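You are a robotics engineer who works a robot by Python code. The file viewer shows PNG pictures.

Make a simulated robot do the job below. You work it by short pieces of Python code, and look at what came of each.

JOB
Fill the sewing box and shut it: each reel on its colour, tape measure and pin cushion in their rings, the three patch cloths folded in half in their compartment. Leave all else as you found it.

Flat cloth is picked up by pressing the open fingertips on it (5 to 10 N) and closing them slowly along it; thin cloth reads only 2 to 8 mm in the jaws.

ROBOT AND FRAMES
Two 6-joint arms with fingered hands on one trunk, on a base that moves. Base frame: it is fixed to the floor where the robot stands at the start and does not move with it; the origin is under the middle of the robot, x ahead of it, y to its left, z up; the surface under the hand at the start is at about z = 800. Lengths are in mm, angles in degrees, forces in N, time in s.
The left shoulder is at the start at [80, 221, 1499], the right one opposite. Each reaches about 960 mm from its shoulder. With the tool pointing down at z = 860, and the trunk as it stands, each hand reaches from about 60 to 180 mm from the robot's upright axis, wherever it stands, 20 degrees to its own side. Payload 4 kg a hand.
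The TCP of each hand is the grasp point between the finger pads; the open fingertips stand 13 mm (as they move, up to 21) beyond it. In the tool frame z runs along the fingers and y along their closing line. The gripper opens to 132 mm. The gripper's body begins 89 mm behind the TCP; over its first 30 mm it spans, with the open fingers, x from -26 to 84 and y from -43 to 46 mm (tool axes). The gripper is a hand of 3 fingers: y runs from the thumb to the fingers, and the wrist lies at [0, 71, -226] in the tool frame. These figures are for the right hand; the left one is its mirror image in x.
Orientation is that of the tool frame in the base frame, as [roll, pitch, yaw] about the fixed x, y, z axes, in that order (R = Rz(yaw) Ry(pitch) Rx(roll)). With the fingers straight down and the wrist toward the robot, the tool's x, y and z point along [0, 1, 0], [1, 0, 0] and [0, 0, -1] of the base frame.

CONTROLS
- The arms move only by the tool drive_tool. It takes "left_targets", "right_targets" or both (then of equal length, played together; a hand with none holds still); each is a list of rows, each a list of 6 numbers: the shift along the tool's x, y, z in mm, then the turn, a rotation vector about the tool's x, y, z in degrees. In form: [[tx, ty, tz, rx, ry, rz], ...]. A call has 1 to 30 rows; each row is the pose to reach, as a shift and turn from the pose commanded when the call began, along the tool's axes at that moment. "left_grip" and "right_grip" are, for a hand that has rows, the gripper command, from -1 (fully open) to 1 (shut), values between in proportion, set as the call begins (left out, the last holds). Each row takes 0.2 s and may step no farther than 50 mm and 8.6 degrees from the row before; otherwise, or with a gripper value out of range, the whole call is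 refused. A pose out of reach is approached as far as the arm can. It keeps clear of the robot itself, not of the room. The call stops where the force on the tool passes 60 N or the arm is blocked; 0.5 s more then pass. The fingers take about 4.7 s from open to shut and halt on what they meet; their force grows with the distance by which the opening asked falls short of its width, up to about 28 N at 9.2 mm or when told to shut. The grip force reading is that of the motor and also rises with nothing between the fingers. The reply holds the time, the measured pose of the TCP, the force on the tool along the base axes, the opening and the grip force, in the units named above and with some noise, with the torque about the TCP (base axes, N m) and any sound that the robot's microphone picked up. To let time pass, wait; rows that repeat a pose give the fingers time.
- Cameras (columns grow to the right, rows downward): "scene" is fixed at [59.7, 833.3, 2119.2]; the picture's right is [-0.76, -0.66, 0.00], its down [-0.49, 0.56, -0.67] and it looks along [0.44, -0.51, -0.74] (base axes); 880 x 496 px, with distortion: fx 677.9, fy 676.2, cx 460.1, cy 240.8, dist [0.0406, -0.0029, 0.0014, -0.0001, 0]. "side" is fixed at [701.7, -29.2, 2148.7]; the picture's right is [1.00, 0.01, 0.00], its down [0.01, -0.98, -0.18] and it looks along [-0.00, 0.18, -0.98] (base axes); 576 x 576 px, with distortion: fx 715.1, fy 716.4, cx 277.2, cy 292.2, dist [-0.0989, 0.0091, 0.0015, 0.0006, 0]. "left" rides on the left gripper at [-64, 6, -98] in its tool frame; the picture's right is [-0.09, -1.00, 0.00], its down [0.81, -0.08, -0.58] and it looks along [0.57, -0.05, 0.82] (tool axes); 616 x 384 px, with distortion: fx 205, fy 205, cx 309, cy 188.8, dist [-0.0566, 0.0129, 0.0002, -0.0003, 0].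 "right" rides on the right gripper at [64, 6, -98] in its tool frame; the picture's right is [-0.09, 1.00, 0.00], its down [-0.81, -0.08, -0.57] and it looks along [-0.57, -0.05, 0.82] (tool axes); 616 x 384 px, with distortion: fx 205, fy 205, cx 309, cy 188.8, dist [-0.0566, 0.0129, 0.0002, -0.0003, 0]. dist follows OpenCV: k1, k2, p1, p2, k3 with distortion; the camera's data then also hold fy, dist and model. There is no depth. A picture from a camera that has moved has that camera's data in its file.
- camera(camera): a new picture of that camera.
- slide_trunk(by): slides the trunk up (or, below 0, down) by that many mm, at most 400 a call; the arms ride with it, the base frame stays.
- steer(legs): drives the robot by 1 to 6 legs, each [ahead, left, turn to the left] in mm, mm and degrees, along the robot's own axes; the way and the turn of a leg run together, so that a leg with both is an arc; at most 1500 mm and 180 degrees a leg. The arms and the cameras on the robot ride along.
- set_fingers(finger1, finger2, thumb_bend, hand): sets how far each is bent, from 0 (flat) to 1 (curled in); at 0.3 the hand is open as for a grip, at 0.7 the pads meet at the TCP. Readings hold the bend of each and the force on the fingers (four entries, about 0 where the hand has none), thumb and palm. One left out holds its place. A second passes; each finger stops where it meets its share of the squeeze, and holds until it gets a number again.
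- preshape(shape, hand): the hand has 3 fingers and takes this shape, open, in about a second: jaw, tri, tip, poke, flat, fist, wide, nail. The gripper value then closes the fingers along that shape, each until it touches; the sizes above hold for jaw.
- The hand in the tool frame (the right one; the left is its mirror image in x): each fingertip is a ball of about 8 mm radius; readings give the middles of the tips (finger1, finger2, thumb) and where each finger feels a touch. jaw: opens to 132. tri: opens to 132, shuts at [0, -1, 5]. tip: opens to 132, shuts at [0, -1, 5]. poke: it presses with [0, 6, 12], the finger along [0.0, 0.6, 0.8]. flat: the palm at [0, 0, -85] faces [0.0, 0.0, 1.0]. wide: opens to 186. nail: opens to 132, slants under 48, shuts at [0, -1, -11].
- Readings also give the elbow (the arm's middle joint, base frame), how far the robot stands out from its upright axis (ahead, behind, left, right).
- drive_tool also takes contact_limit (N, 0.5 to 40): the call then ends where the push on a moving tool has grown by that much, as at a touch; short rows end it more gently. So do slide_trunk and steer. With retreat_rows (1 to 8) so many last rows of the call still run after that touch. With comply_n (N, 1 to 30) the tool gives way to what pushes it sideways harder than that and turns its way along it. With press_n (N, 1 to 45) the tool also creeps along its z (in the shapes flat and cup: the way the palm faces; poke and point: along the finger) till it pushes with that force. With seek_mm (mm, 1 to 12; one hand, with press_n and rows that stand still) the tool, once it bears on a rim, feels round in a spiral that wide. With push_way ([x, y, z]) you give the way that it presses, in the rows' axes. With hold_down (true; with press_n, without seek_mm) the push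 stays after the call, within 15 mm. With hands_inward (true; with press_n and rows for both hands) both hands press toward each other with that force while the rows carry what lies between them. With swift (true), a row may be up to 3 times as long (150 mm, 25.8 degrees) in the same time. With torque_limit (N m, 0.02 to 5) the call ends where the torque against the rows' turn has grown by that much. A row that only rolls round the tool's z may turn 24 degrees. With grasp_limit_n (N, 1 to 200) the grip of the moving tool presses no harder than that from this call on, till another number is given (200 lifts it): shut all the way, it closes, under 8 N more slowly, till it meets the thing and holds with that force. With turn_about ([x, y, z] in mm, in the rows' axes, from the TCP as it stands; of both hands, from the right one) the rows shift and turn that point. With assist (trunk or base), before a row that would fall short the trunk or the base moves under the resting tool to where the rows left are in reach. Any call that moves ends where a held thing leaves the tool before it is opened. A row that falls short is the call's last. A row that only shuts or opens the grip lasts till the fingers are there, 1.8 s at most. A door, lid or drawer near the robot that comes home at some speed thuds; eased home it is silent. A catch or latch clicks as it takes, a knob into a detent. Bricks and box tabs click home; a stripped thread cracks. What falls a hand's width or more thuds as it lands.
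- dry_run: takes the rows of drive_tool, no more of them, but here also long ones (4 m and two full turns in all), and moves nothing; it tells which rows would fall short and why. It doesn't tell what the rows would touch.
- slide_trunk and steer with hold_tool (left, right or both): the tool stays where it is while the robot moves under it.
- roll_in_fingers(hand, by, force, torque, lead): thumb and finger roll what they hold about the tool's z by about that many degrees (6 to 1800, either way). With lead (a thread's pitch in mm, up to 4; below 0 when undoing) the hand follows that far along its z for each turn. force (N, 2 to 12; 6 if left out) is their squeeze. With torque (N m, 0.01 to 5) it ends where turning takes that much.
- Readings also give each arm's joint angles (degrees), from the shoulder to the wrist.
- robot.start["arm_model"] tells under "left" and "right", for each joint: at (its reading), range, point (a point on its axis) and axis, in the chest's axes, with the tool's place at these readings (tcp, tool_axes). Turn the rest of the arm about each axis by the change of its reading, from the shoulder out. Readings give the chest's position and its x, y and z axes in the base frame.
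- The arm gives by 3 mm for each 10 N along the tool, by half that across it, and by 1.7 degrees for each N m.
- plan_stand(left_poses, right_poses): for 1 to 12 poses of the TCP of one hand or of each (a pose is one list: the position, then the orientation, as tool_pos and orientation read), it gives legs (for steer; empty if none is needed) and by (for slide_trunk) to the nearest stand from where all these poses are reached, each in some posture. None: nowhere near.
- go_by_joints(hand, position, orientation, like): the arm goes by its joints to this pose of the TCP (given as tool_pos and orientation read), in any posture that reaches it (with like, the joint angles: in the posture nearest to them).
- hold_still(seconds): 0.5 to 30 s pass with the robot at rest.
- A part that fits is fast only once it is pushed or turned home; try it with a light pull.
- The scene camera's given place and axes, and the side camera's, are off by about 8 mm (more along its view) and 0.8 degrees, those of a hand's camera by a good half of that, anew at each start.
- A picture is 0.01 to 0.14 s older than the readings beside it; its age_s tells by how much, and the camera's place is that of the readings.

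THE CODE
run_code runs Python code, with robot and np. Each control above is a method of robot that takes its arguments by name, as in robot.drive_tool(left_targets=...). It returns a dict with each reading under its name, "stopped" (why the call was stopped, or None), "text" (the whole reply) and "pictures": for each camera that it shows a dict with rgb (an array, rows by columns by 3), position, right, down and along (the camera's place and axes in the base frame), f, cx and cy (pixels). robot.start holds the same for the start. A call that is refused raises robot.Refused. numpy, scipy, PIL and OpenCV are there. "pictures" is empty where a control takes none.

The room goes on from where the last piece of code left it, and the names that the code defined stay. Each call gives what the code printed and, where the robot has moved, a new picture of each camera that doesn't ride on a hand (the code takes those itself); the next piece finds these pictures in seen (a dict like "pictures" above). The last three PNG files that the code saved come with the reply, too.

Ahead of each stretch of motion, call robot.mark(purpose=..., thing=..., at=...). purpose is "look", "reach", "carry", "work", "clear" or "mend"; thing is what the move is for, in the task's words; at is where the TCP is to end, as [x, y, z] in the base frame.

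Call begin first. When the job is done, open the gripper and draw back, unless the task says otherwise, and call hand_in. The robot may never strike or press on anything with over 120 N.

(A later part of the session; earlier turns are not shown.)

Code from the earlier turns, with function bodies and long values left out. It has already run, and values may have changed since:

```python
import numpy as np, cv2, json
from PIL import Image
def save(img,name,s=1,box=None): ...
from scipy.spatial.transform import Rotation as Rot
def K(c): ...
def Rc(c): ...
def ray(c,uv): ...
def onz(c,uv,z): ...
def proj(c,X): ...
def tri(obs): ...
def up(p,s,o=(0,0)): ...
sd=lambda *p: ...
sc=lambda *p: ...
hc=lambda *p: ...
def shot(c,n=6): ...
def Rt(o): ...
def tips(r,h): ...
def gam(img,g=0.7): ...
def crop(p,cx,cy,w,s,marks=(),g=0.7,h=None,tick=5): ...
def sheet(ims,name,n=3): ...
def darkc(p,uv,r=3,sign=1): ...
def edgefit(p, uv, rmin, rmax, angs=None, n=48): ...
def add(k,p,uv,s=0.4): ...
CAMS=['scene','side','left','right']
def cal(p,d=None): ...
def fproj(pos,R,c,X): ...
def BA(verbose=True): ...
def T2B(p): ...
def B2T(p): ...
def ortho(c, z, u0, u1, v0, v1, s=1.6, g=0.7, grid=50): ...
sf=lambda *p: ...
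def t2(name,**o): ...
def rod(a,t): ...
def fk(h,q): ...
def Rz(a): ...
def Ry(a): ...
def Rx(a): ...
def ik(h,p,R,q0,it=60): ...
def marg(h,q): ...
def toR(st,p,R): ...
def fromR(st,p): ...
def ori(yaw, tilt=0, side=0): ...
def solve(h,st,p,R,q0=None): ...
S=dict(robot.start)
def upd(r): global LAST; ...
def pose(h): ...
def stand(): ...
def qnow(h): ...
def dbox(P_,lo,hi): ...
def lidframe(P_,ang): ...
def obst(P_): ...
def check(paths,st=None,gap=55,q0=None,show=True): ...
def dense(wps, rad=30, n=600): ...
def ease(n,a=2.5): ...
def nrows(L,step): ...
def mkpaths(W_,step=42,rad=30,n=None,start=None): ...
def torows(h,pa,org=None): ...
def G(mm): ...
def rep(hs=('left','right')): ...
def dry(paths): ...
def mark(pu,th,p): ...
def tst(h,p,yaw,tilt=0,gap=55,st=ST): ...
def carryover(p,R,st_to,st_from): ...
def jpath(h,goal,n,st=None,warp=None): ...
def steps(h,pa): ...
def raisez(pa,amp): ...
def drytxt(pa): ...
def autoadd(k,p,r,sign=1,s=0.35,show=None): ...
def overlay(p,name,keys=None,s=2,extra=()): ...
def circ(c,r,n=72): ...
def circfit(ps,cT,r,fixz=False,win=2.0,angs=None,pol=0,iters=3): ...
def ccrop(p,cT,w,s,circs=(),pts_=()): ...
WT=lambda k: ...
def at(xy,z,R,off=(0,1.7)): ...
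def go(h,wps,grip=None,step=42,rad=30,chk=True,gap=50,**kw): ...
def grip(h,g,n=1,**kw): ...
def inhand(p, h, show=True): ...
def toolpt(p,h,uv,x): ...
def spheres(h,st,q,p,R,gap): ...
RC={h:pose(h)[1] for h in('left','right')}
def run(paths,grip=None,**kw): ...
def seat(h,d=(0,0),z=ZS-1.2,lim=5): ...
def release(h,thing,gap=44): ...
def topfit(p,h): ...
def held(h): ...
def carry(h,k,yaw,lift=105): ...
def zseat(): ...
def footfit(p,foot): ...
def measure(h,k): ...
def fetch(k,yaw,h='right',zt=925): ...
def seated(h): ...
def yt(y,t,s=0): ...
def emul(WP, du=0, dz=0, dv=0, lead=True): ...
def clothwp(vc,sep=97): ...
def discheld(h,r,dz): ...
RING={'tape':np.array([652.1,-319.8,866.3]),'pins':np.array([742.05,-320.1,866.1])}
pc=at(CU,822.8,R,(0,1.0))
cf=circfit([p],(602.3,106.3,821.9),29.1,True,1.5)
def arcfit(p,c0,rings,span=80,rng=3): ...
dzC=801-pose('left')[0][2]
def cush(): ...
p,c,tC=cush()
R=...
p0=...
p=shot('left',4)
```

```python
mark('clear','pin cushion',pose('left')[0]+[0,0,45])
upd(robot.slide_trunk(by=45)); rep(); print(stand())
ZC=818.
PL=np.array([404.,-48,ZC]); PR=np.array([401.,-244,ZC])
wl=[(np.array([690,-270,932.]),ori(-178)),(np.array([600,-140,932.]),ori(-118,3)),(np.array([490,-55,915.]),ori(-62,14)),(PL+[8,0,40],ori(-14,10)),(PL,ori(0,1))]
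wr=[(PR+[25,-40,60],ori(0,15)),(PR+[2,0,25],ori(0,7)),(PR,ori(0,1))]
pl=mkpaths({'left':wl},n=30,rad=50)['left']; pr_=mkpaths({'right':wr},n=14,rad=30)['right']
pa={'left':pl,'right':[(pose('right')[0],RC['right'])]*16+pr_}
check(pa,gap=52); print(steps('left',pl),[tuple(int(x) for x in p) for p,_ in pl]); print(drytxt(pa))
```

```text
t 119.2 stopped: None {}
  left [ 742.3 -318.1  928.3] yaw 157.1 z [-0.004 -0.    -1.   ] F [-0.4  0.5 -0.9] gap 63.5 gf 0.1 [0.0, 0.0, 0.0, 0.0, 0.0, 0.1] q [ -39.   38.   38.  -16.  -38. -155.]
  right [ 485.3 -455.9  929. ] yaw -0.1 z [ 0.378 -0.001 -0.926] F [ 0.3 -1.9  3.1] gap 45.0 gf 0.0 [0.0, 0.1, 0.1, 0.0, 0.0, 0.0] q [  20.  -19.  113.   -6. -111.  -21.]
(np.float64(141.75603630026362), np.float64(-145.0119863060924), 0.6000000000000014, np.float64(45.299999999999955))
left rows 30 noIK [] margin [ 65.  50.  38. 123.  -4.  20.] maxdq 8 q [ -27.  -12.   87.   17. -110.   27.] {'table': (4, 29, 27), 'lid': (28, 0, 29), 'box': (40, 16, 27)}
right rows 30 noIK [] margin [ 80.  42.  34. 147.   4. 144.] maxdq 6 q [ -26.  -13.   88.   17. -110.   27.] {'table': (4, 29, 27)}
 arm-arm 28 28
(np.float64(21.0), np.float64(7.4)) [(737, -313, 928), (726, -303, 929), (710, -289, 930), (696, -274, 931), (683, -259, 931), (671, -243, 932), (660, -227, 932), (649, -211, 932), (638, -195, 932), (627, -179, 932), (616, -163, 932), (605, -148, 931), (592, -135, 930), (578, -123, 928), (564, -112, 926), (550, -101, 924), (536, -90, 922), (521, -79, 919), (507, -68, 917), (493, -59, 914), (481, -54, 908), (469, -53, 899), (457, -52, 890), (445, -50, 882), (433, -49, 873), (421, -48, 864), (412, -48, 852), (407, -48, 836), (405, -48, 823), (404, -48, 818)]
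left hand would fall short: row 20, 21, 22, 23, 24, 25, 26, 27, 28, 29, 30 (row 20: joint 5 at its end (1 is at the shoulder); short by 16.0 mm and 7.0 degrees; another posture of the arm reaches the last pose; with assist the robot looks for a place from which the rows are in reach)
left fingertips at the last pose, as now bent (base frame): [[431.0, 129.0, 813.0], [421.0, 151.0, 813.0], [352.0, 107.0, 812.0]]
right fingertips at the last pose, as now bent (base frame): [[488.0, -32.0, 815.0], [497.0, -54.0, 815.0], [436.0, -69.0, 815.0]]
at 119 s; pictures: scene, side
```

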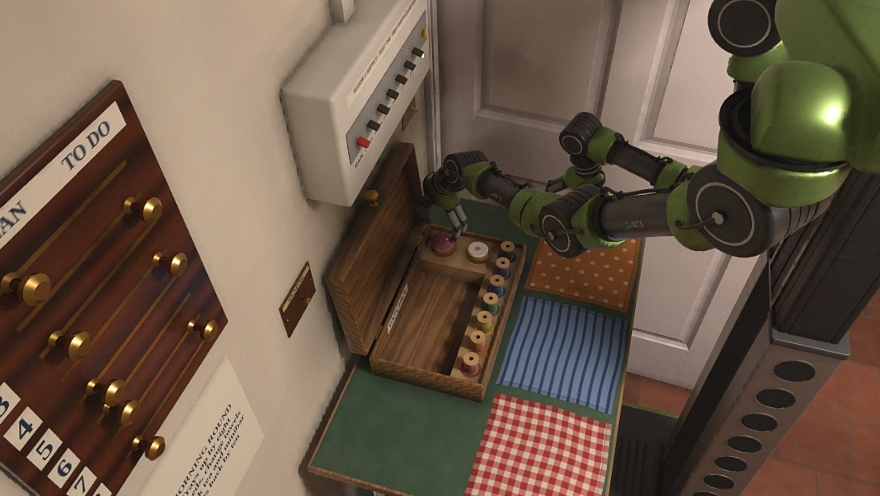

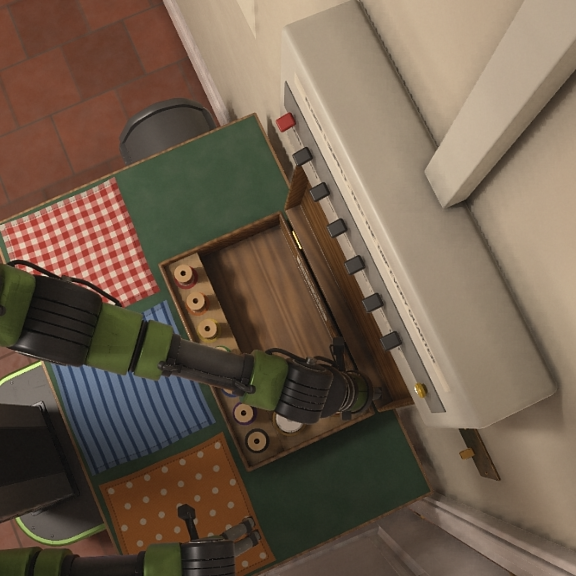

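```python
wl=[(np.array([690,-270,932.]),ori(-178)),(np.array([600,-140,932.]),ori(-118,8)),(np.array([495,-55,912.]),ori(-62,22)),(PL+[12,0,38],ori(-14,14)),(PL,ori(0,1))]
pl=mkpaths({'left':wl},n=30,rad=50)['left']
pa={'left':pl,'right':[(pose('right')[0],RC['right'])]*16+pr_}
check(pa,gap=52); print(steps('left',pl)); t=drytxt(pa); print(t)
if 'would fall short' not in t:
    mark('reach','striped patch cloth',PL)
    run(pa,grip={'left':G(50),'right':G(50)})
    pl_=shot('left',3); pr2=shot('right',3); save(gam(pl_['rgb']),'left.png',1.5); save(gam(pr2['rgb']),'right.png',1.5); print(S['left_fingertips'],S['right_fingertips'],stand())
```

```text
left rows 30 noIK [] margin [ 64.  49.  38. 120.   1.  20.] maxdq 9 q [ -27.  -12.   87.   17. -110.   27.] {'table': (4, 29, 27), 'lid': (28, 0, 29), 'box': (38, 16, 27)}
right rows 30 noIK [] margin [ 80.  42.  34. 147.   4. 144.] maxdq 6 q [ -26.  -13.   88.   17. -110.   27.] {'table': (4, 29, 27)}
 arm-arm 28 28
(np.float64(21.4), np.float64(7.5))
left hand would fall short: row 26, 27, 28, 29, 30 (row 26: joint 6 at its end (1 is at the shoulder); short by 7.0 mm and 170.0 degrees; another posture of the arm reaches the last pose; with assist the robot looks for a place from which the rows are in reach)
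left fingertips at the last pose, as now bent (base frame): [[431.0, 129.0, 813.0], [421.0, 151.0, 813.0], [352.0, 107.0, 812.0]]
right fingertips at the last pose, as now bent (base frame): [[488.0, -32.0, 815.0], [497.0, -54.0, 815.0], [436.0, -69.0, 815.0]]
at 119 s; pictures: scene, side
```

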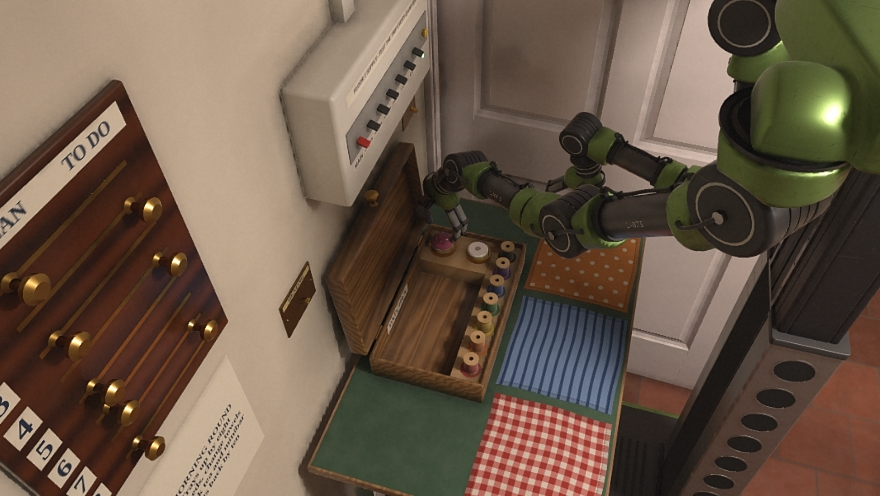

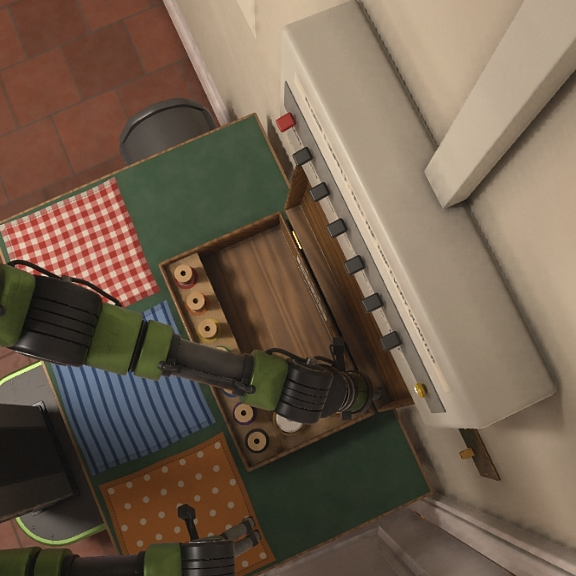

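```python
def torows(h,pa,org=None):
    p0,R0=org or pose(h); out=[]; prev=np.zeros(3)
    for p,R in pa:
        rv=np.degrees(Rot.from_matrix(R0.T@R).as_rotvec()); m=np.linalg.norm(rv)
        if m>1:
            alt=rv*(1-360/m)
            if np.linalg.norm(alt-prev)<np.linalg.norm(rv-prev): rv=alt
        prev=rv; out.append([float(x) for x in np.r_[R0.T@(p-p0),rv]])
    return out
wl=[(np.array([690,-270,932.]),ori(-178)),(np.array([600,-140,932.]),ori(-118,9)),(np.array([495,-55,910.]),ori(-62,25)),(PL+[12,0,36],ori(-14,16)),(PL,ori(0,1))]
pl=mkpaths({'left':wl},n=30,rad=50)['left']
pa={'left':pl,'right':[(pose('right')[0],RC['right'])]*16+pr_}
check(pa,gap=52); rw=np.array(torows('left',pl)); print(steps('left',pl),np.linalg.norm(np.diff(rw[:,3:],axis=0),axis=1).max()); t=drytxt(pa); print(t)
if 'would fall short' not in t:
    mark('reach','striped patch cloth',PL)
    run(pa,grip={'left':G(50),'right':G(50)})
    pl_=shot('left',3); pr2=shot('right',3); save(gam(pl_['rgb']),'left.png',1.5); save(gam(pr2['rgb']),'right.png',1.5); print(S['left_fingertips'],S['right_fingertips'],stand())
```

```text
left rows 30 noIK [] margin [ 63.  47.  38. 119.   3.  21.] maxdq 9 q [ -27.  -12.   87.   17. -110.   27.] {'table': (4, 29, 27), 'lid': (28, 0, 29), 'box': (36, 16, 27)}
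right rows 30 noIK [] margin [ 80.  42.  34. 147.   4. 144.] maxdq 6 q [ -26.  -13.   88.   17. -110.   27.] {'table': (4, 29, 27)}
 arm-arm 28 28
(np.float64(21.7), np.float64(7.6)) 10.77372004481838
every row is in reach
left fingertips at the last pose, as now bent (base frame): [[431.0, 129.0, 813.0], [421.0, 151.0, 813.0], [352.0, 107.0, 812.0]]
right fingertips at the last pose, as now bent (base frame): [[488.0, -32.0, 815.0], [497.0, -54.0, 815.0], [436.0, -69.0, 815.0]]
  miss left [ 0.7  0.2 -0.3] [-0.1 -0.3 -0.1]
  miss right [0.1 0.8 1.3] [ 0.1 -0.2 -0.2]
t 126.3 stopped: None {}
  left [404.7 -47.8 817.7] yaw -0.1 z [ 0.023 -0.002 -1.   ] F [-0.9  3.4  1.2] gap 50.2 gf 0.1 [0.1, 0.1, 0.1, 0.0, 0.0, 0.0] q [ -26.  -12.   87.   17. -110.   27.]
  right [ 401.1 -243.2  819.3] yaw -0.2 z [ 0.021  0.002 -1.   ] F [ 1.6 -0.8  4. ] gap 49.3 gf 0.1 [0.0, 0.1, 0.1, 0.0, 0.0, 0.0] q [ -26.  -13.   88.   18. -110.   28.]
[[-12.2, 32.5, 4.6], [12.1, 32.5, 4.4], [0.6, -33.6, 3.0]] [[12.5, 32.1, 5.4], [-11.8, 33.3, 5.3], [0.0, -34.0, 3.5]] (np.float64(141.79734674324607), np.float64(-144.9209179400118), 0.6000000000000014, np.float64(45.200000000000045))
at 126 s; pictures: scene, side, left.png, right.png
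```

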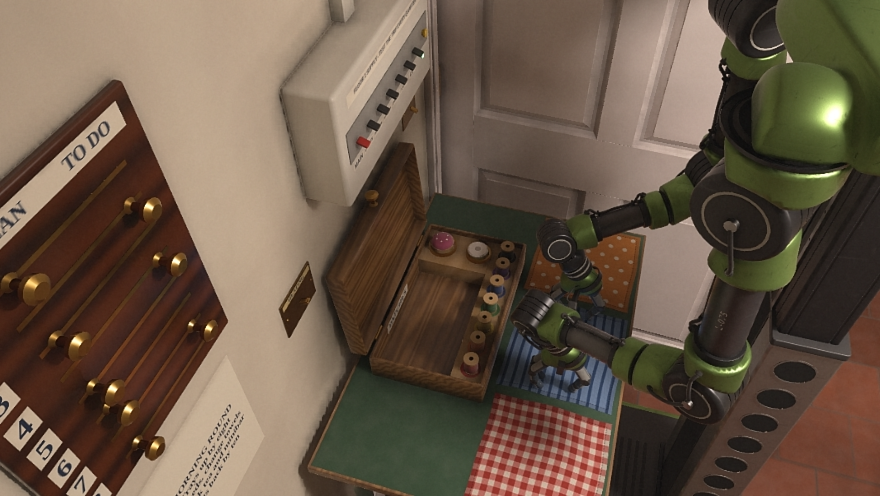

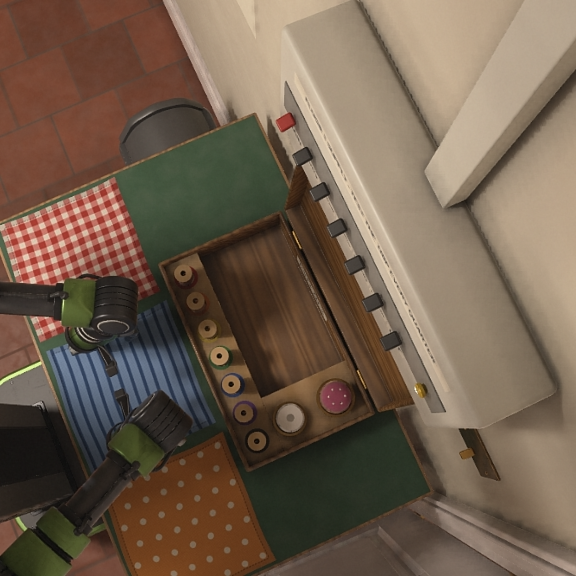

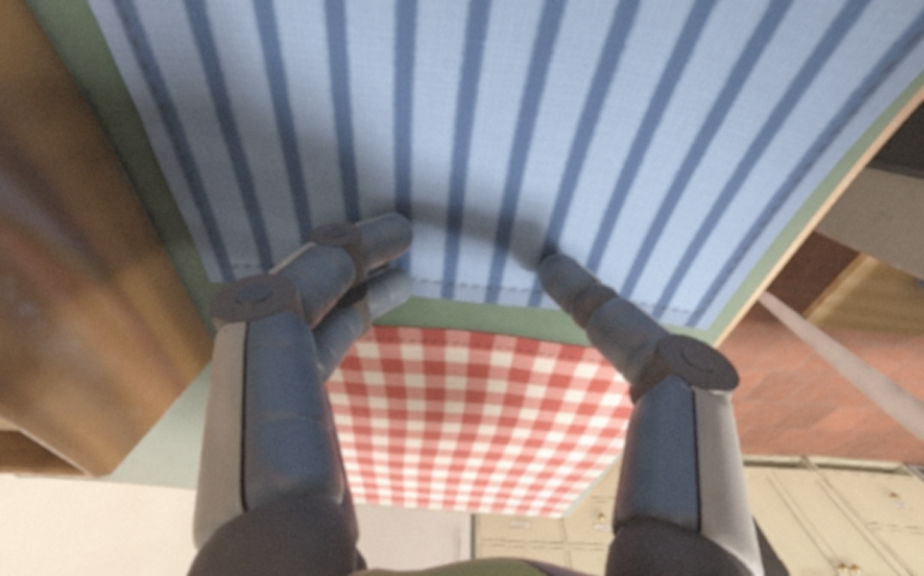

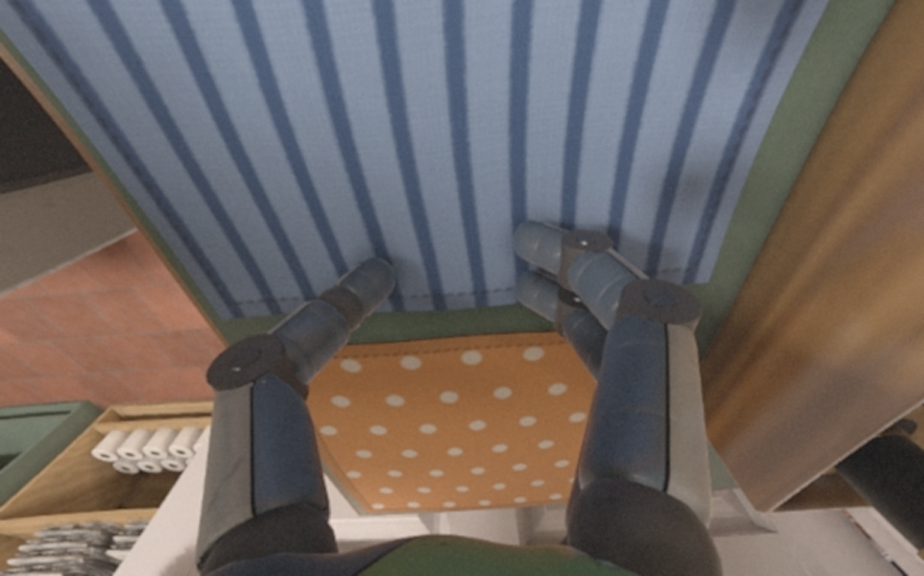

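```python
def both(rows=1,**kw):
    z=[[0]*6]*rows; r=upd(robot.drive_tool(left_targets=z,right_targets=z,**kw)); rep(); print('  ',S['left_fingertips'],S['right_fingertips']); return r
mark('work','striped patch cloth',PL-[0,0,3])
both(4,press_n=7); print(LAST['text'][:1500])
```

```text
t 127.3 stopped: None {}
  left [405.  -48.  815.5] yaw -0.1 z [ 0.021 -0.002 -1.   ] F [-0.9  4.4  4.9] gap 50.2 gf 0.0 [0.1, 0.1, 0.0, 0.0, 0.0, 0.0] q [ -26.  -12.   87.   17. -110.   26.]
  right [ 400.4 -243.   817.6] yaw -0.2 z [ 0.021  0.002 -1.   ] F [ 1.3 -0.9  4.4] gap 49.3 gf 0.1 [0.0, 0.1, 0.0, 0.0, 0.0, 0.0] q [ -26.  -13.   88.   18. -110.   28.]
   [[-12.2, 32.5, 4.6], [12.1, 32.5, 4.4], [0.6, -33.6, 3.0]] [[12.5, 32.1, 5.4], [-11.8, 33.3, 5.3], [0.0, -34.0, 3.5]]
time_s: 127.3
left_tool_pos: [388.7, 123.6, 815.5]
left_orientation: [178.8, 0.1, 114.3]
left_wrist_force: [-2.6, 3.6, 4.9]
left_mean force: [-2.33, 3.12, 2.61]
left_wrist_torque: [-0.28, -0.12, 0.26]
left_finger_gap: 50.2
left_finger_force: 0.0
left_shape: jaw
left_bend: [0.55, 0.55, 0.55]
left_finger forces: [0.1, 0.1, 0.0, 0.0, 0.0, 0.0]
left_fingertips: [[-12.2, 32.5, 4.6], [12.1, 32.5, 4.4], [0.6, -33.6, 3.0]]
left_joint angles: [-26.2, -11.8, 0.0, 86.6, 16.9, -109.8, 26.5]
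left_elbow: [128.0, 159.0, 1169.0]
right_tool_pos: [465.0, -55.9, 817.6]
right_orientation: [178.8, -0.1, 114.2]
right_wrist_force: [1.6, -0.3, 4.4]
right_mean force: [1.47, -0.09, 4.44]
right_wrist_torque: [0.12, 0.24, -0.06]
right_finger_gap: 49.3
right_finger_force: 0.1
right_shape: jaw
right_bend: [0.55, 0.55, 0.55]
right_finger forces: [0.0, 0.1, 0.0, 0.0, 0.0, 0.0]
right_fingertips: [[12.5, 32.1, 5.4], [-11.8, 33.3, 5.3], [0.0, -34.0, 3.5]]
right_joint angles: [-26.4, -12.7, 0.0, 87.8, 17.5, -109.7, 27.6]
right_elbow: [323.0, -279.0, 1170.0]
left joints allow a turn about the tool's z of: [200.0, -130.0]
right joints allow a turn about the tool's z of: [130.0, -200.0]
trunk travel left (down, up): [-796.0, 44.0]
robot x, y, heading: [189.0, -73.4, 25.0]
stands out: [400.0, 290.0, 320.0, 320.0]
chest position: [187.8, -75.5, 1544.0]
chest axes: [[0.9088, 0.4173, -0.0008], [-0.4173, 0.9088, -0.0001], [0.0007, 0.0004, 1.0]]
at 127 s; pictures: scene, side
```

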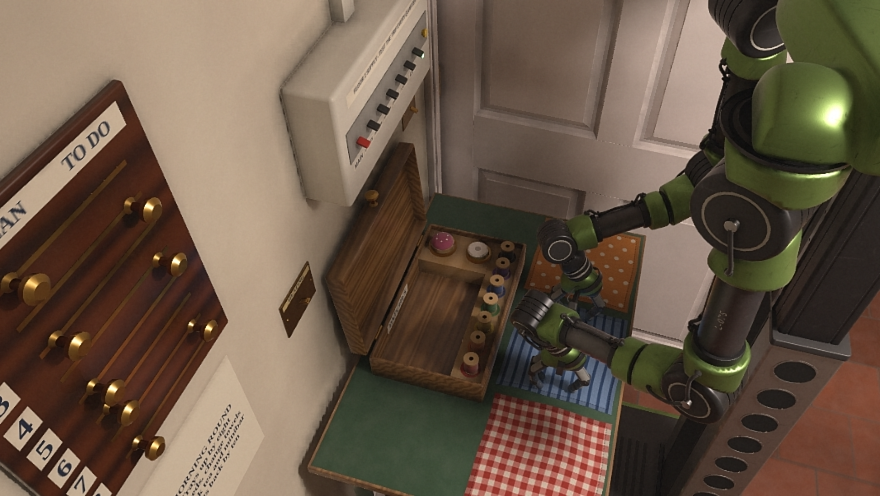

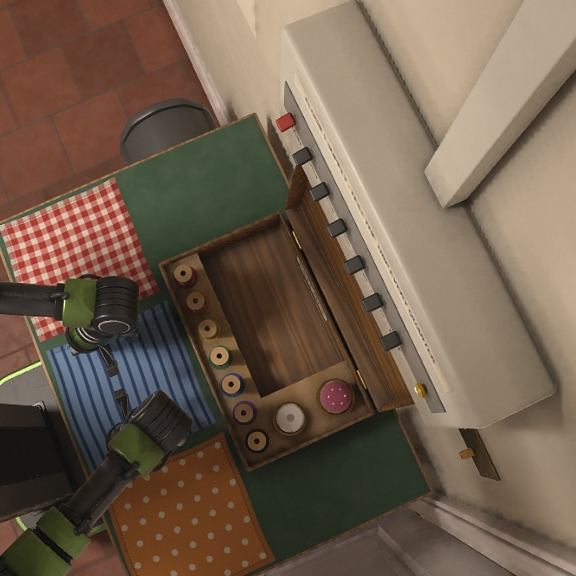

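```python
both(6,press_n=10)
fl,fr=S['left_wrist_force'][2]-1.2,S['right_wrist_force'][2]-4.1; print(fl,fr)
if min(fl,fr)>4.5:
    both(10,press_n=10,left_grip=1,right_grip=1,grasp_limit_n=200)
pl_=shot('left',3); pr2=shot('right',3); save(gam(pl_['rgb']),'left.png',2); save(gam(pr2['rgb']),'right.png',2)
```

```text
t 129.2 stopped: None {}
  left [405.1 -48.1 814.9] yaw -0.2 z [ 0.016 -0.002 -1.   ] F [0.1 5.3 9. ] gap 50.8 gf 0.0 [0.0, 0.0, 0.1, 0.0, 0.0, 0.1] q [ -26.  -12.   86.   17. -110.   26.]
  right [ 400.6 -242.9  815.4] yaw -0.2 z [ 0.016  0.002 -1.   ] F [ 1.7 -1.3 10.1] gap 49.6 gf 0.0 [0.1, 0.1, 0.1, 0.1, 0.1, 0.0] q [ -26.  -12.   87.   18. -110.   27.]
   [[-12.2, 32.5, 4.6], [12.1, 32.5, 4.4], [0.6, -33.6, 3.0]] [[12.5, 32.1, 5.4], [-11.8, 33.3, 5.3], [0.0, -34.0, 3.5]]
7.8 6.0
t 133.7 stopped: None {}
  left [406.2 -48.6 813. ] yaw -0.1 z [ 0.021 -0.004 -1.   ] F [-0.7  2.6  8.4] gap 8.7 gf 28.4 [0.1, 0.1, 0.0, 0.0, 0.0, 0.0] q [ -26.  -11.   86.   17. -109.   26.]
  right [ 400.9 -242.5  812.5] yaw -0.2 z [ 0.016  0.002 -1.   ] F [ 2.3 -0.4 11.3] gap 7.8 gf 27.8 [0.0, 0.0, 0.0, 0.0, 0.0, 0.0] q [ -26.  -12.   86.   18. -109.   27.]
   [[-11.3, -7.7, 1.4], [11.9, -6.5, 0.7], [-0.2, -19.0, 1.4]] [[12.4, -7.5, 1.7], [-12.1, -6.4, 1.6], [0.0, -18.9, 1.5]]
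at 134 s; pictures: scene, side, left.png, right.png
```

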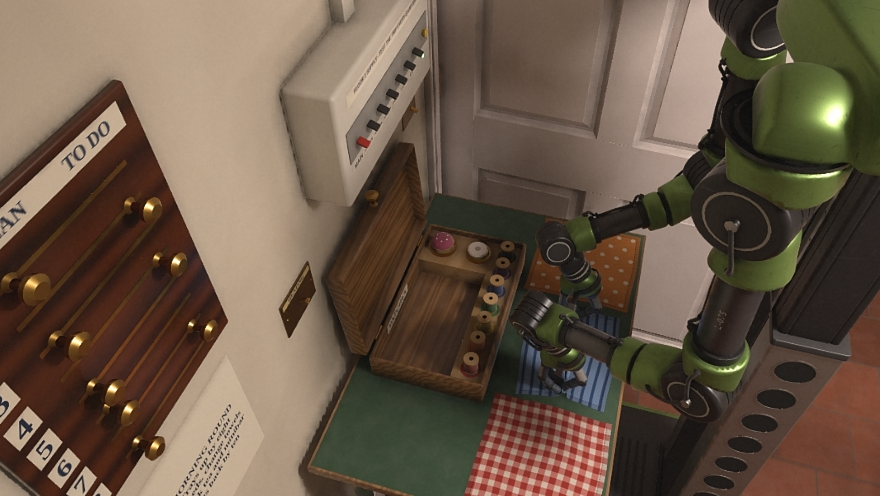

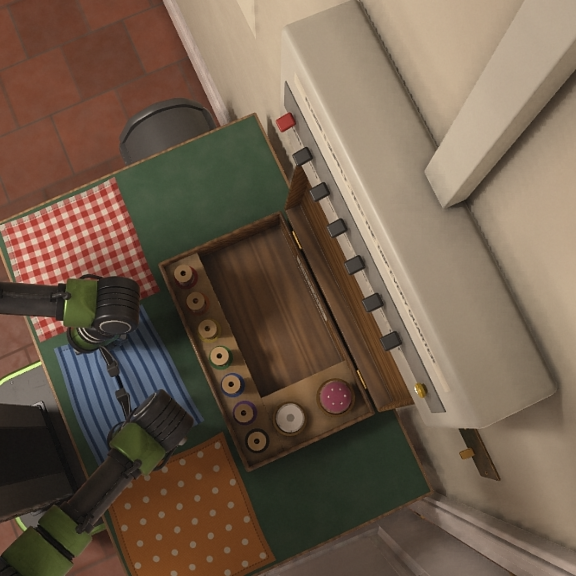

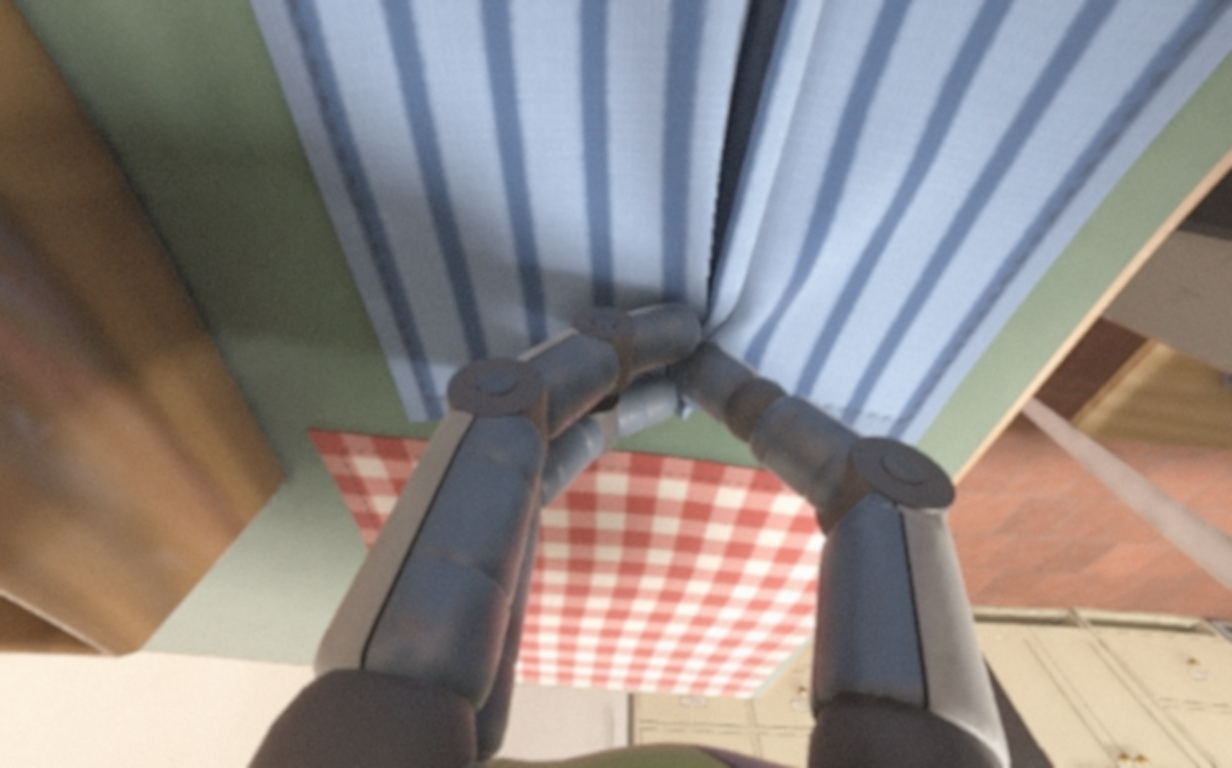

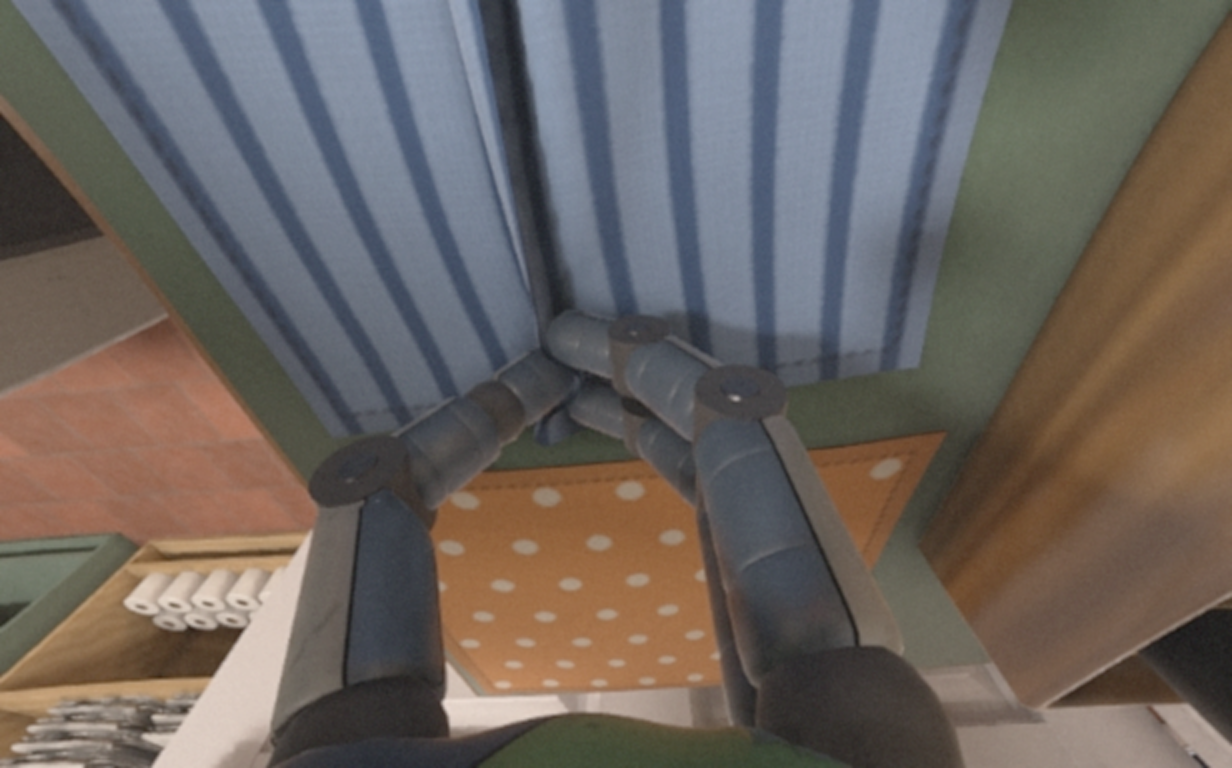

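```python
cl=cal(pl_); cr=cal(pr2)
print('left edge corners',[B2T(onz(cl,hc(*p),802)).round(1) for p in[(409,420),(918,444)]],'right',[B2T(onz(cr,hc(*p),802)).round(1) for p in[(920,367),(330,436)]])
PIN=np.array([0,-13.,1.5])
def pinch(h): p,R=pose(h); return p+R@PIN
def cw(seq,sep=None,du=(0,0)):
    sep=sep or SEP
    return {h:[(np.array(p,float)+[d,s*sep/2,0]-ori(0,t)@PIN,ori(0,t)) for p,t in seq] for h,s,d in[('left',1,du[0]),('right',-1,du[1])]}
def cgo(seq,step=25,rad=30,sep=None,do=True,grip=None,gap=6,**kw):
    WP=cw(seq,sep); pa=mkpaths(WP,step,rad,start={h:(pose(h)[0],RC[h]) for h in WP}); check(pa,gap=gap); t=drytxt(pa); print(t.split('\n')[0] if 'would' not in t else t)
    if do and 'would fall short' not in t: run(pa,grip,**kw); print('  pinch',pinch('left').round(1),pinch('right').round(1)); return True
    return False
a,b=pinch('left'),pinch('right'); SEP=a[1]-b[1]; m=(a+b)/2; print(a,b,SEP)
mark('work','striped patch cloth',(410,m[1],945))
cgo([((m[0],m[1],835),7),((m[0]+3,m[1],880),18),((m[0]+10,m[1],940),29)],step=16)
def looks(n=3,box=(380,230,660,470)):
    global Q
    Q={c:shot(c,n) for c in CAMS}
    Image.fromarray(np.vstack([cv2.resize(gam(Q[c]['rgb']),None,fx=2,fy=2,interpolation=cv2.INTER_CUBIC) for c in('left','right')])).save('hands.png')
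    save(gam(Q['scene']['rgb']),'scene.png',4,box)
looks()
```

```text
left edge corners [array([485.3,  -9. , 802. ]), array([294.6, -17.6, 802. ])] right [array([ 508.9, -259.2,  802. ]), array([ 292.2, -268.7,  802. ])]
[393.2192985  -48.62485121 811.22808831] [ 387.96299703 -242.43896461  810.79599252] 193.81411339705957
left rows 12 noIK [] margin [ 65.  36.  24. 147.   6. 130.] maxdq 4 q [ -42.  -30.  123.    7. -101.   42.] {'table': (3, 0, 27)}
right rows 12 noIK [] margin [ 66.  35.  24. 147.   6. 130.] maxdq 4 q [ -41.  -31.  123.    7. -101.   42.] {'table': (3, 0, 27)}
 arm-arm 26 11
every row is in reach
  miss left [-1.7  0.1 -2.5] [-0.1 -0.1  0.2]
  miss right [-0.5 -0.2 -2.1] [0.2 0.1 0. ]
t 136.6 stopped: None {}
  left [409.5 -48.5 945.1] yaw 0.3 z [ 0.486  0.    -0.874] F [-1.   3.1  0.6] gap 6.8 gf 28.3 [0.1, 0.0, 0.1, 0.1, 0.1, 0.0] q [ -41.  -30.  122.    7. -101.   42.]
  right [ 410.7 -242.7  945.5] yaw -0.1 z [ 0.483  0.003 -0.875] F [-0.9 -1.6  3. ] gap 7.1 gf 28.0 [0.0, 0.1, 0.0, 0.0, 0.1, 0.0] q [ -40.  -30.  122.    8. -101.   42.]
  pinch [398.9 -48.6 937.5] [ 400.1 -242.6  937.9]
at 137 s; pictures: scene, side, hands.png, scene.png
```

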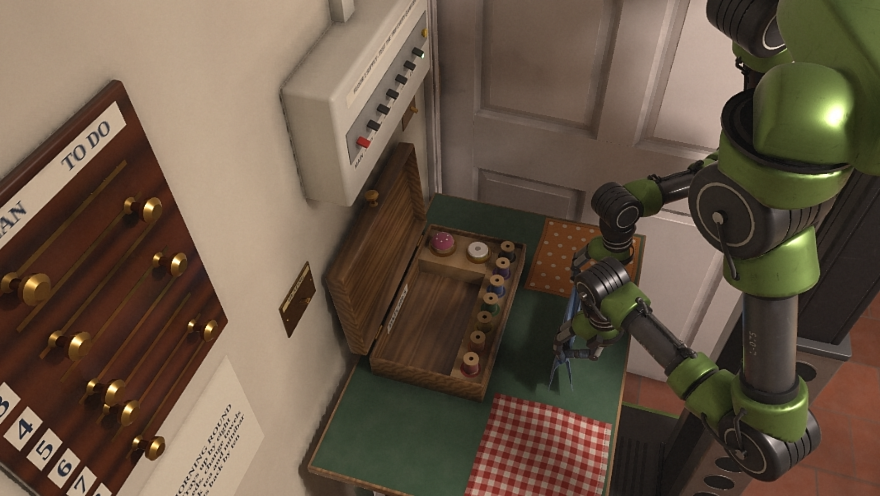

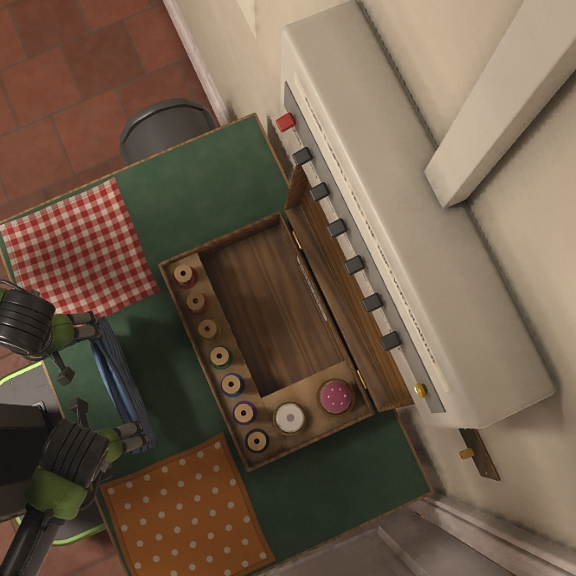

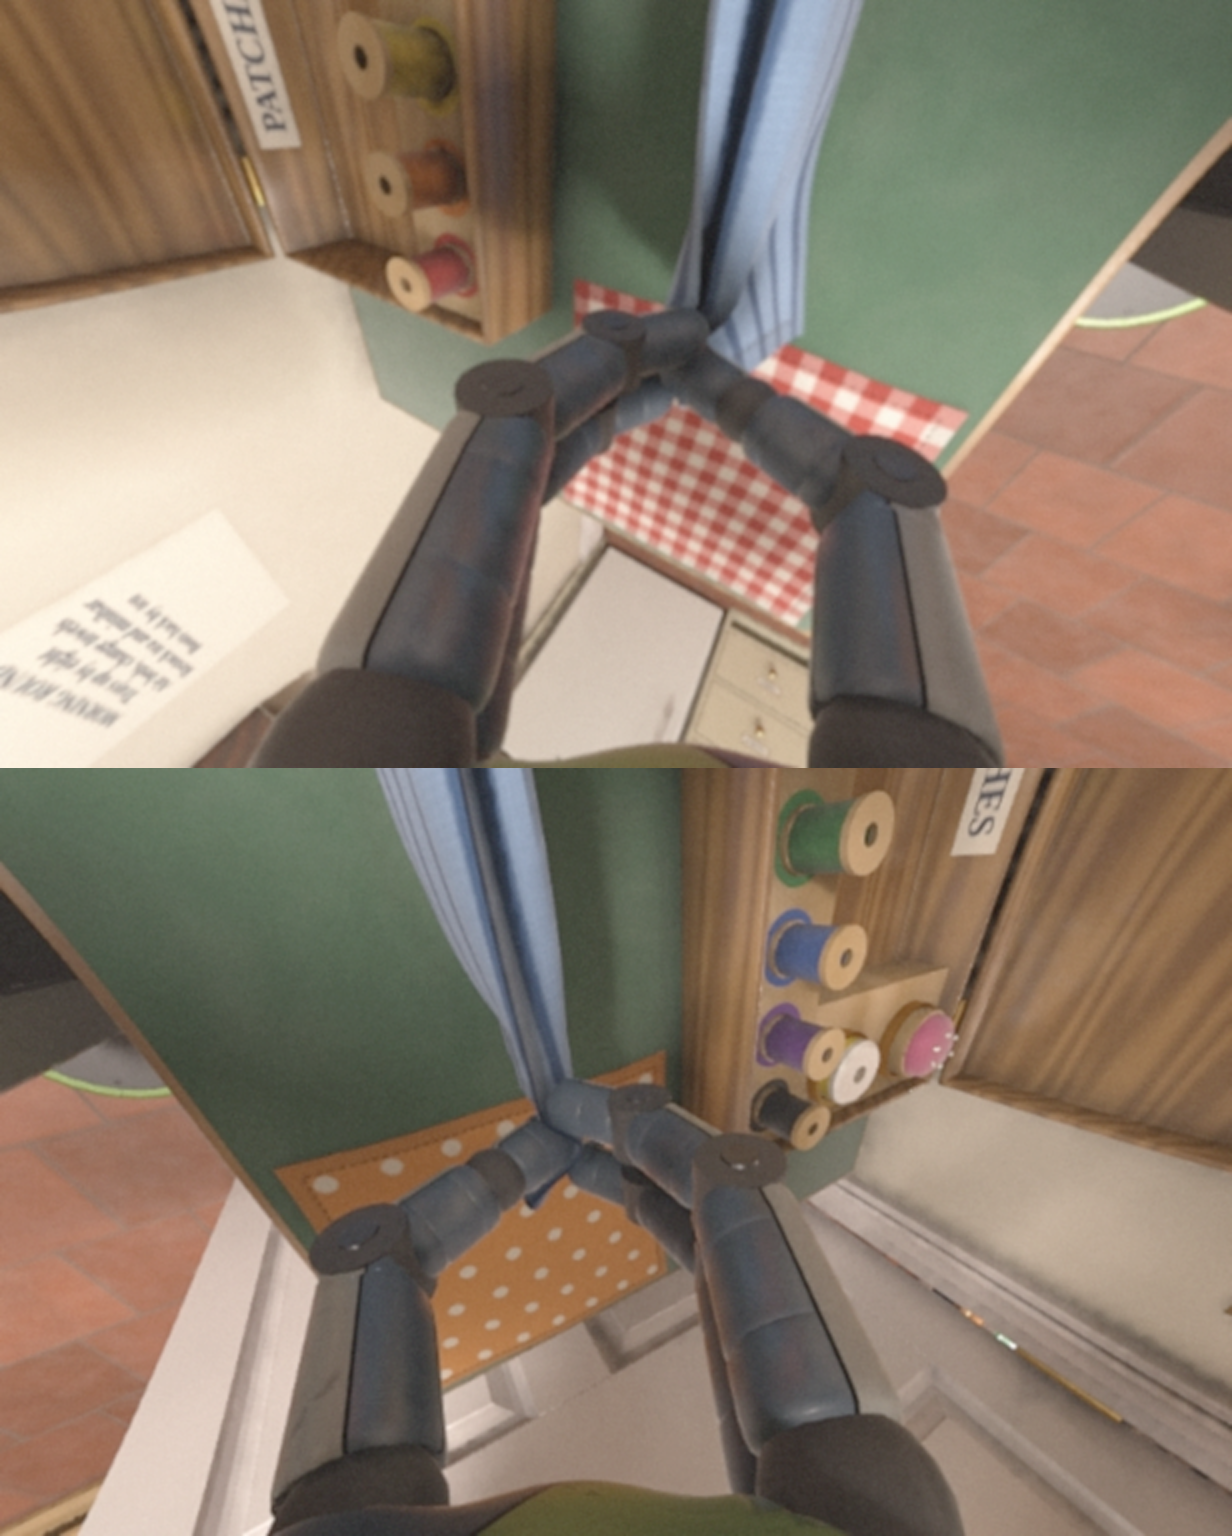

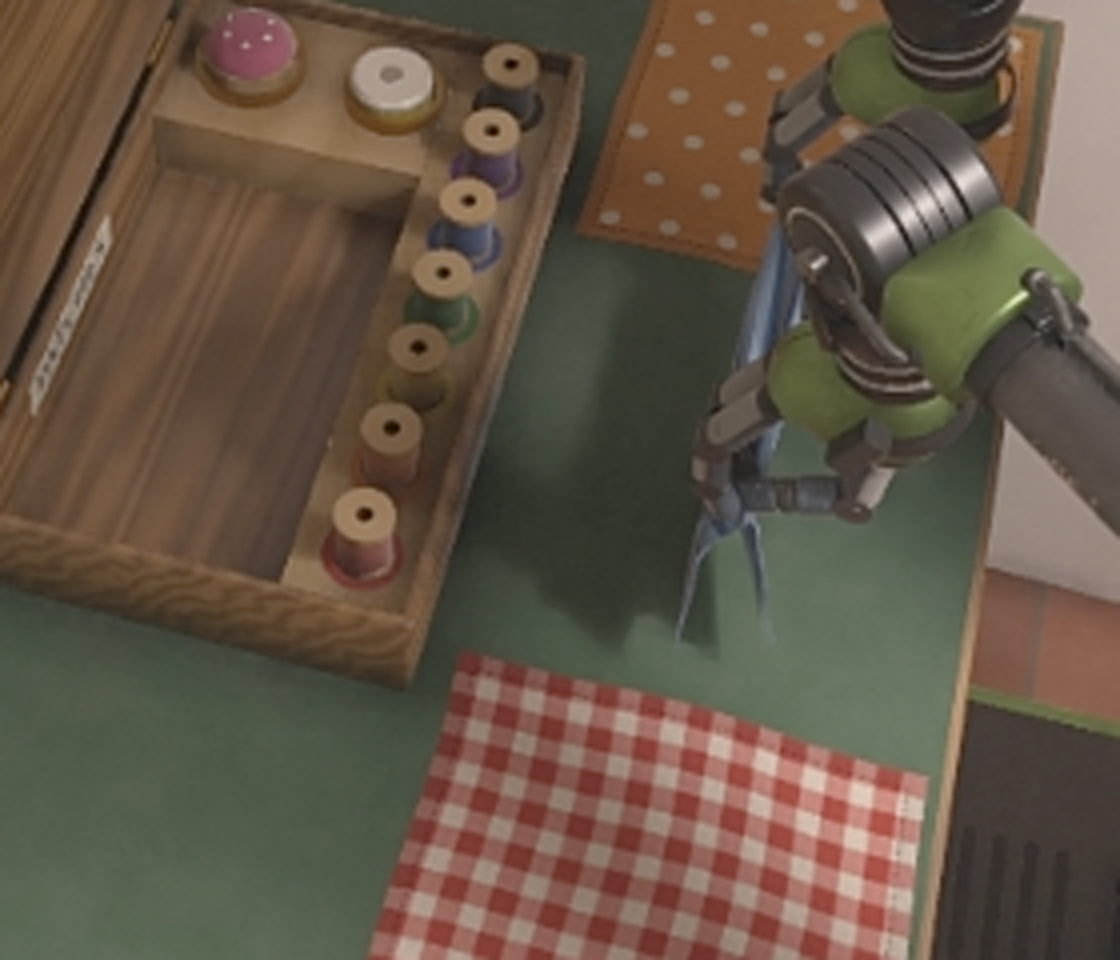

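```python
Q={c:shot(c,8) for c in CAMS}
sheet([crop(Q['side'],120,385,150,8,g=.6)],'a.png',1)
sheet([crop(Q['scene'],572,335,130,9,g=.6)],'b.png',1)
sheet([crop(Q['left'],360,120,240,3,g=.6),crop(Q['right'],260,120,240,3,g=.6),crop(pl_,340,140,240,3,g=.6),crop(pr2,280,140,240,3,g=.6)],'c.png',2)
```

```text
at 138 s; pictures: a.png, b.png, c.png
```

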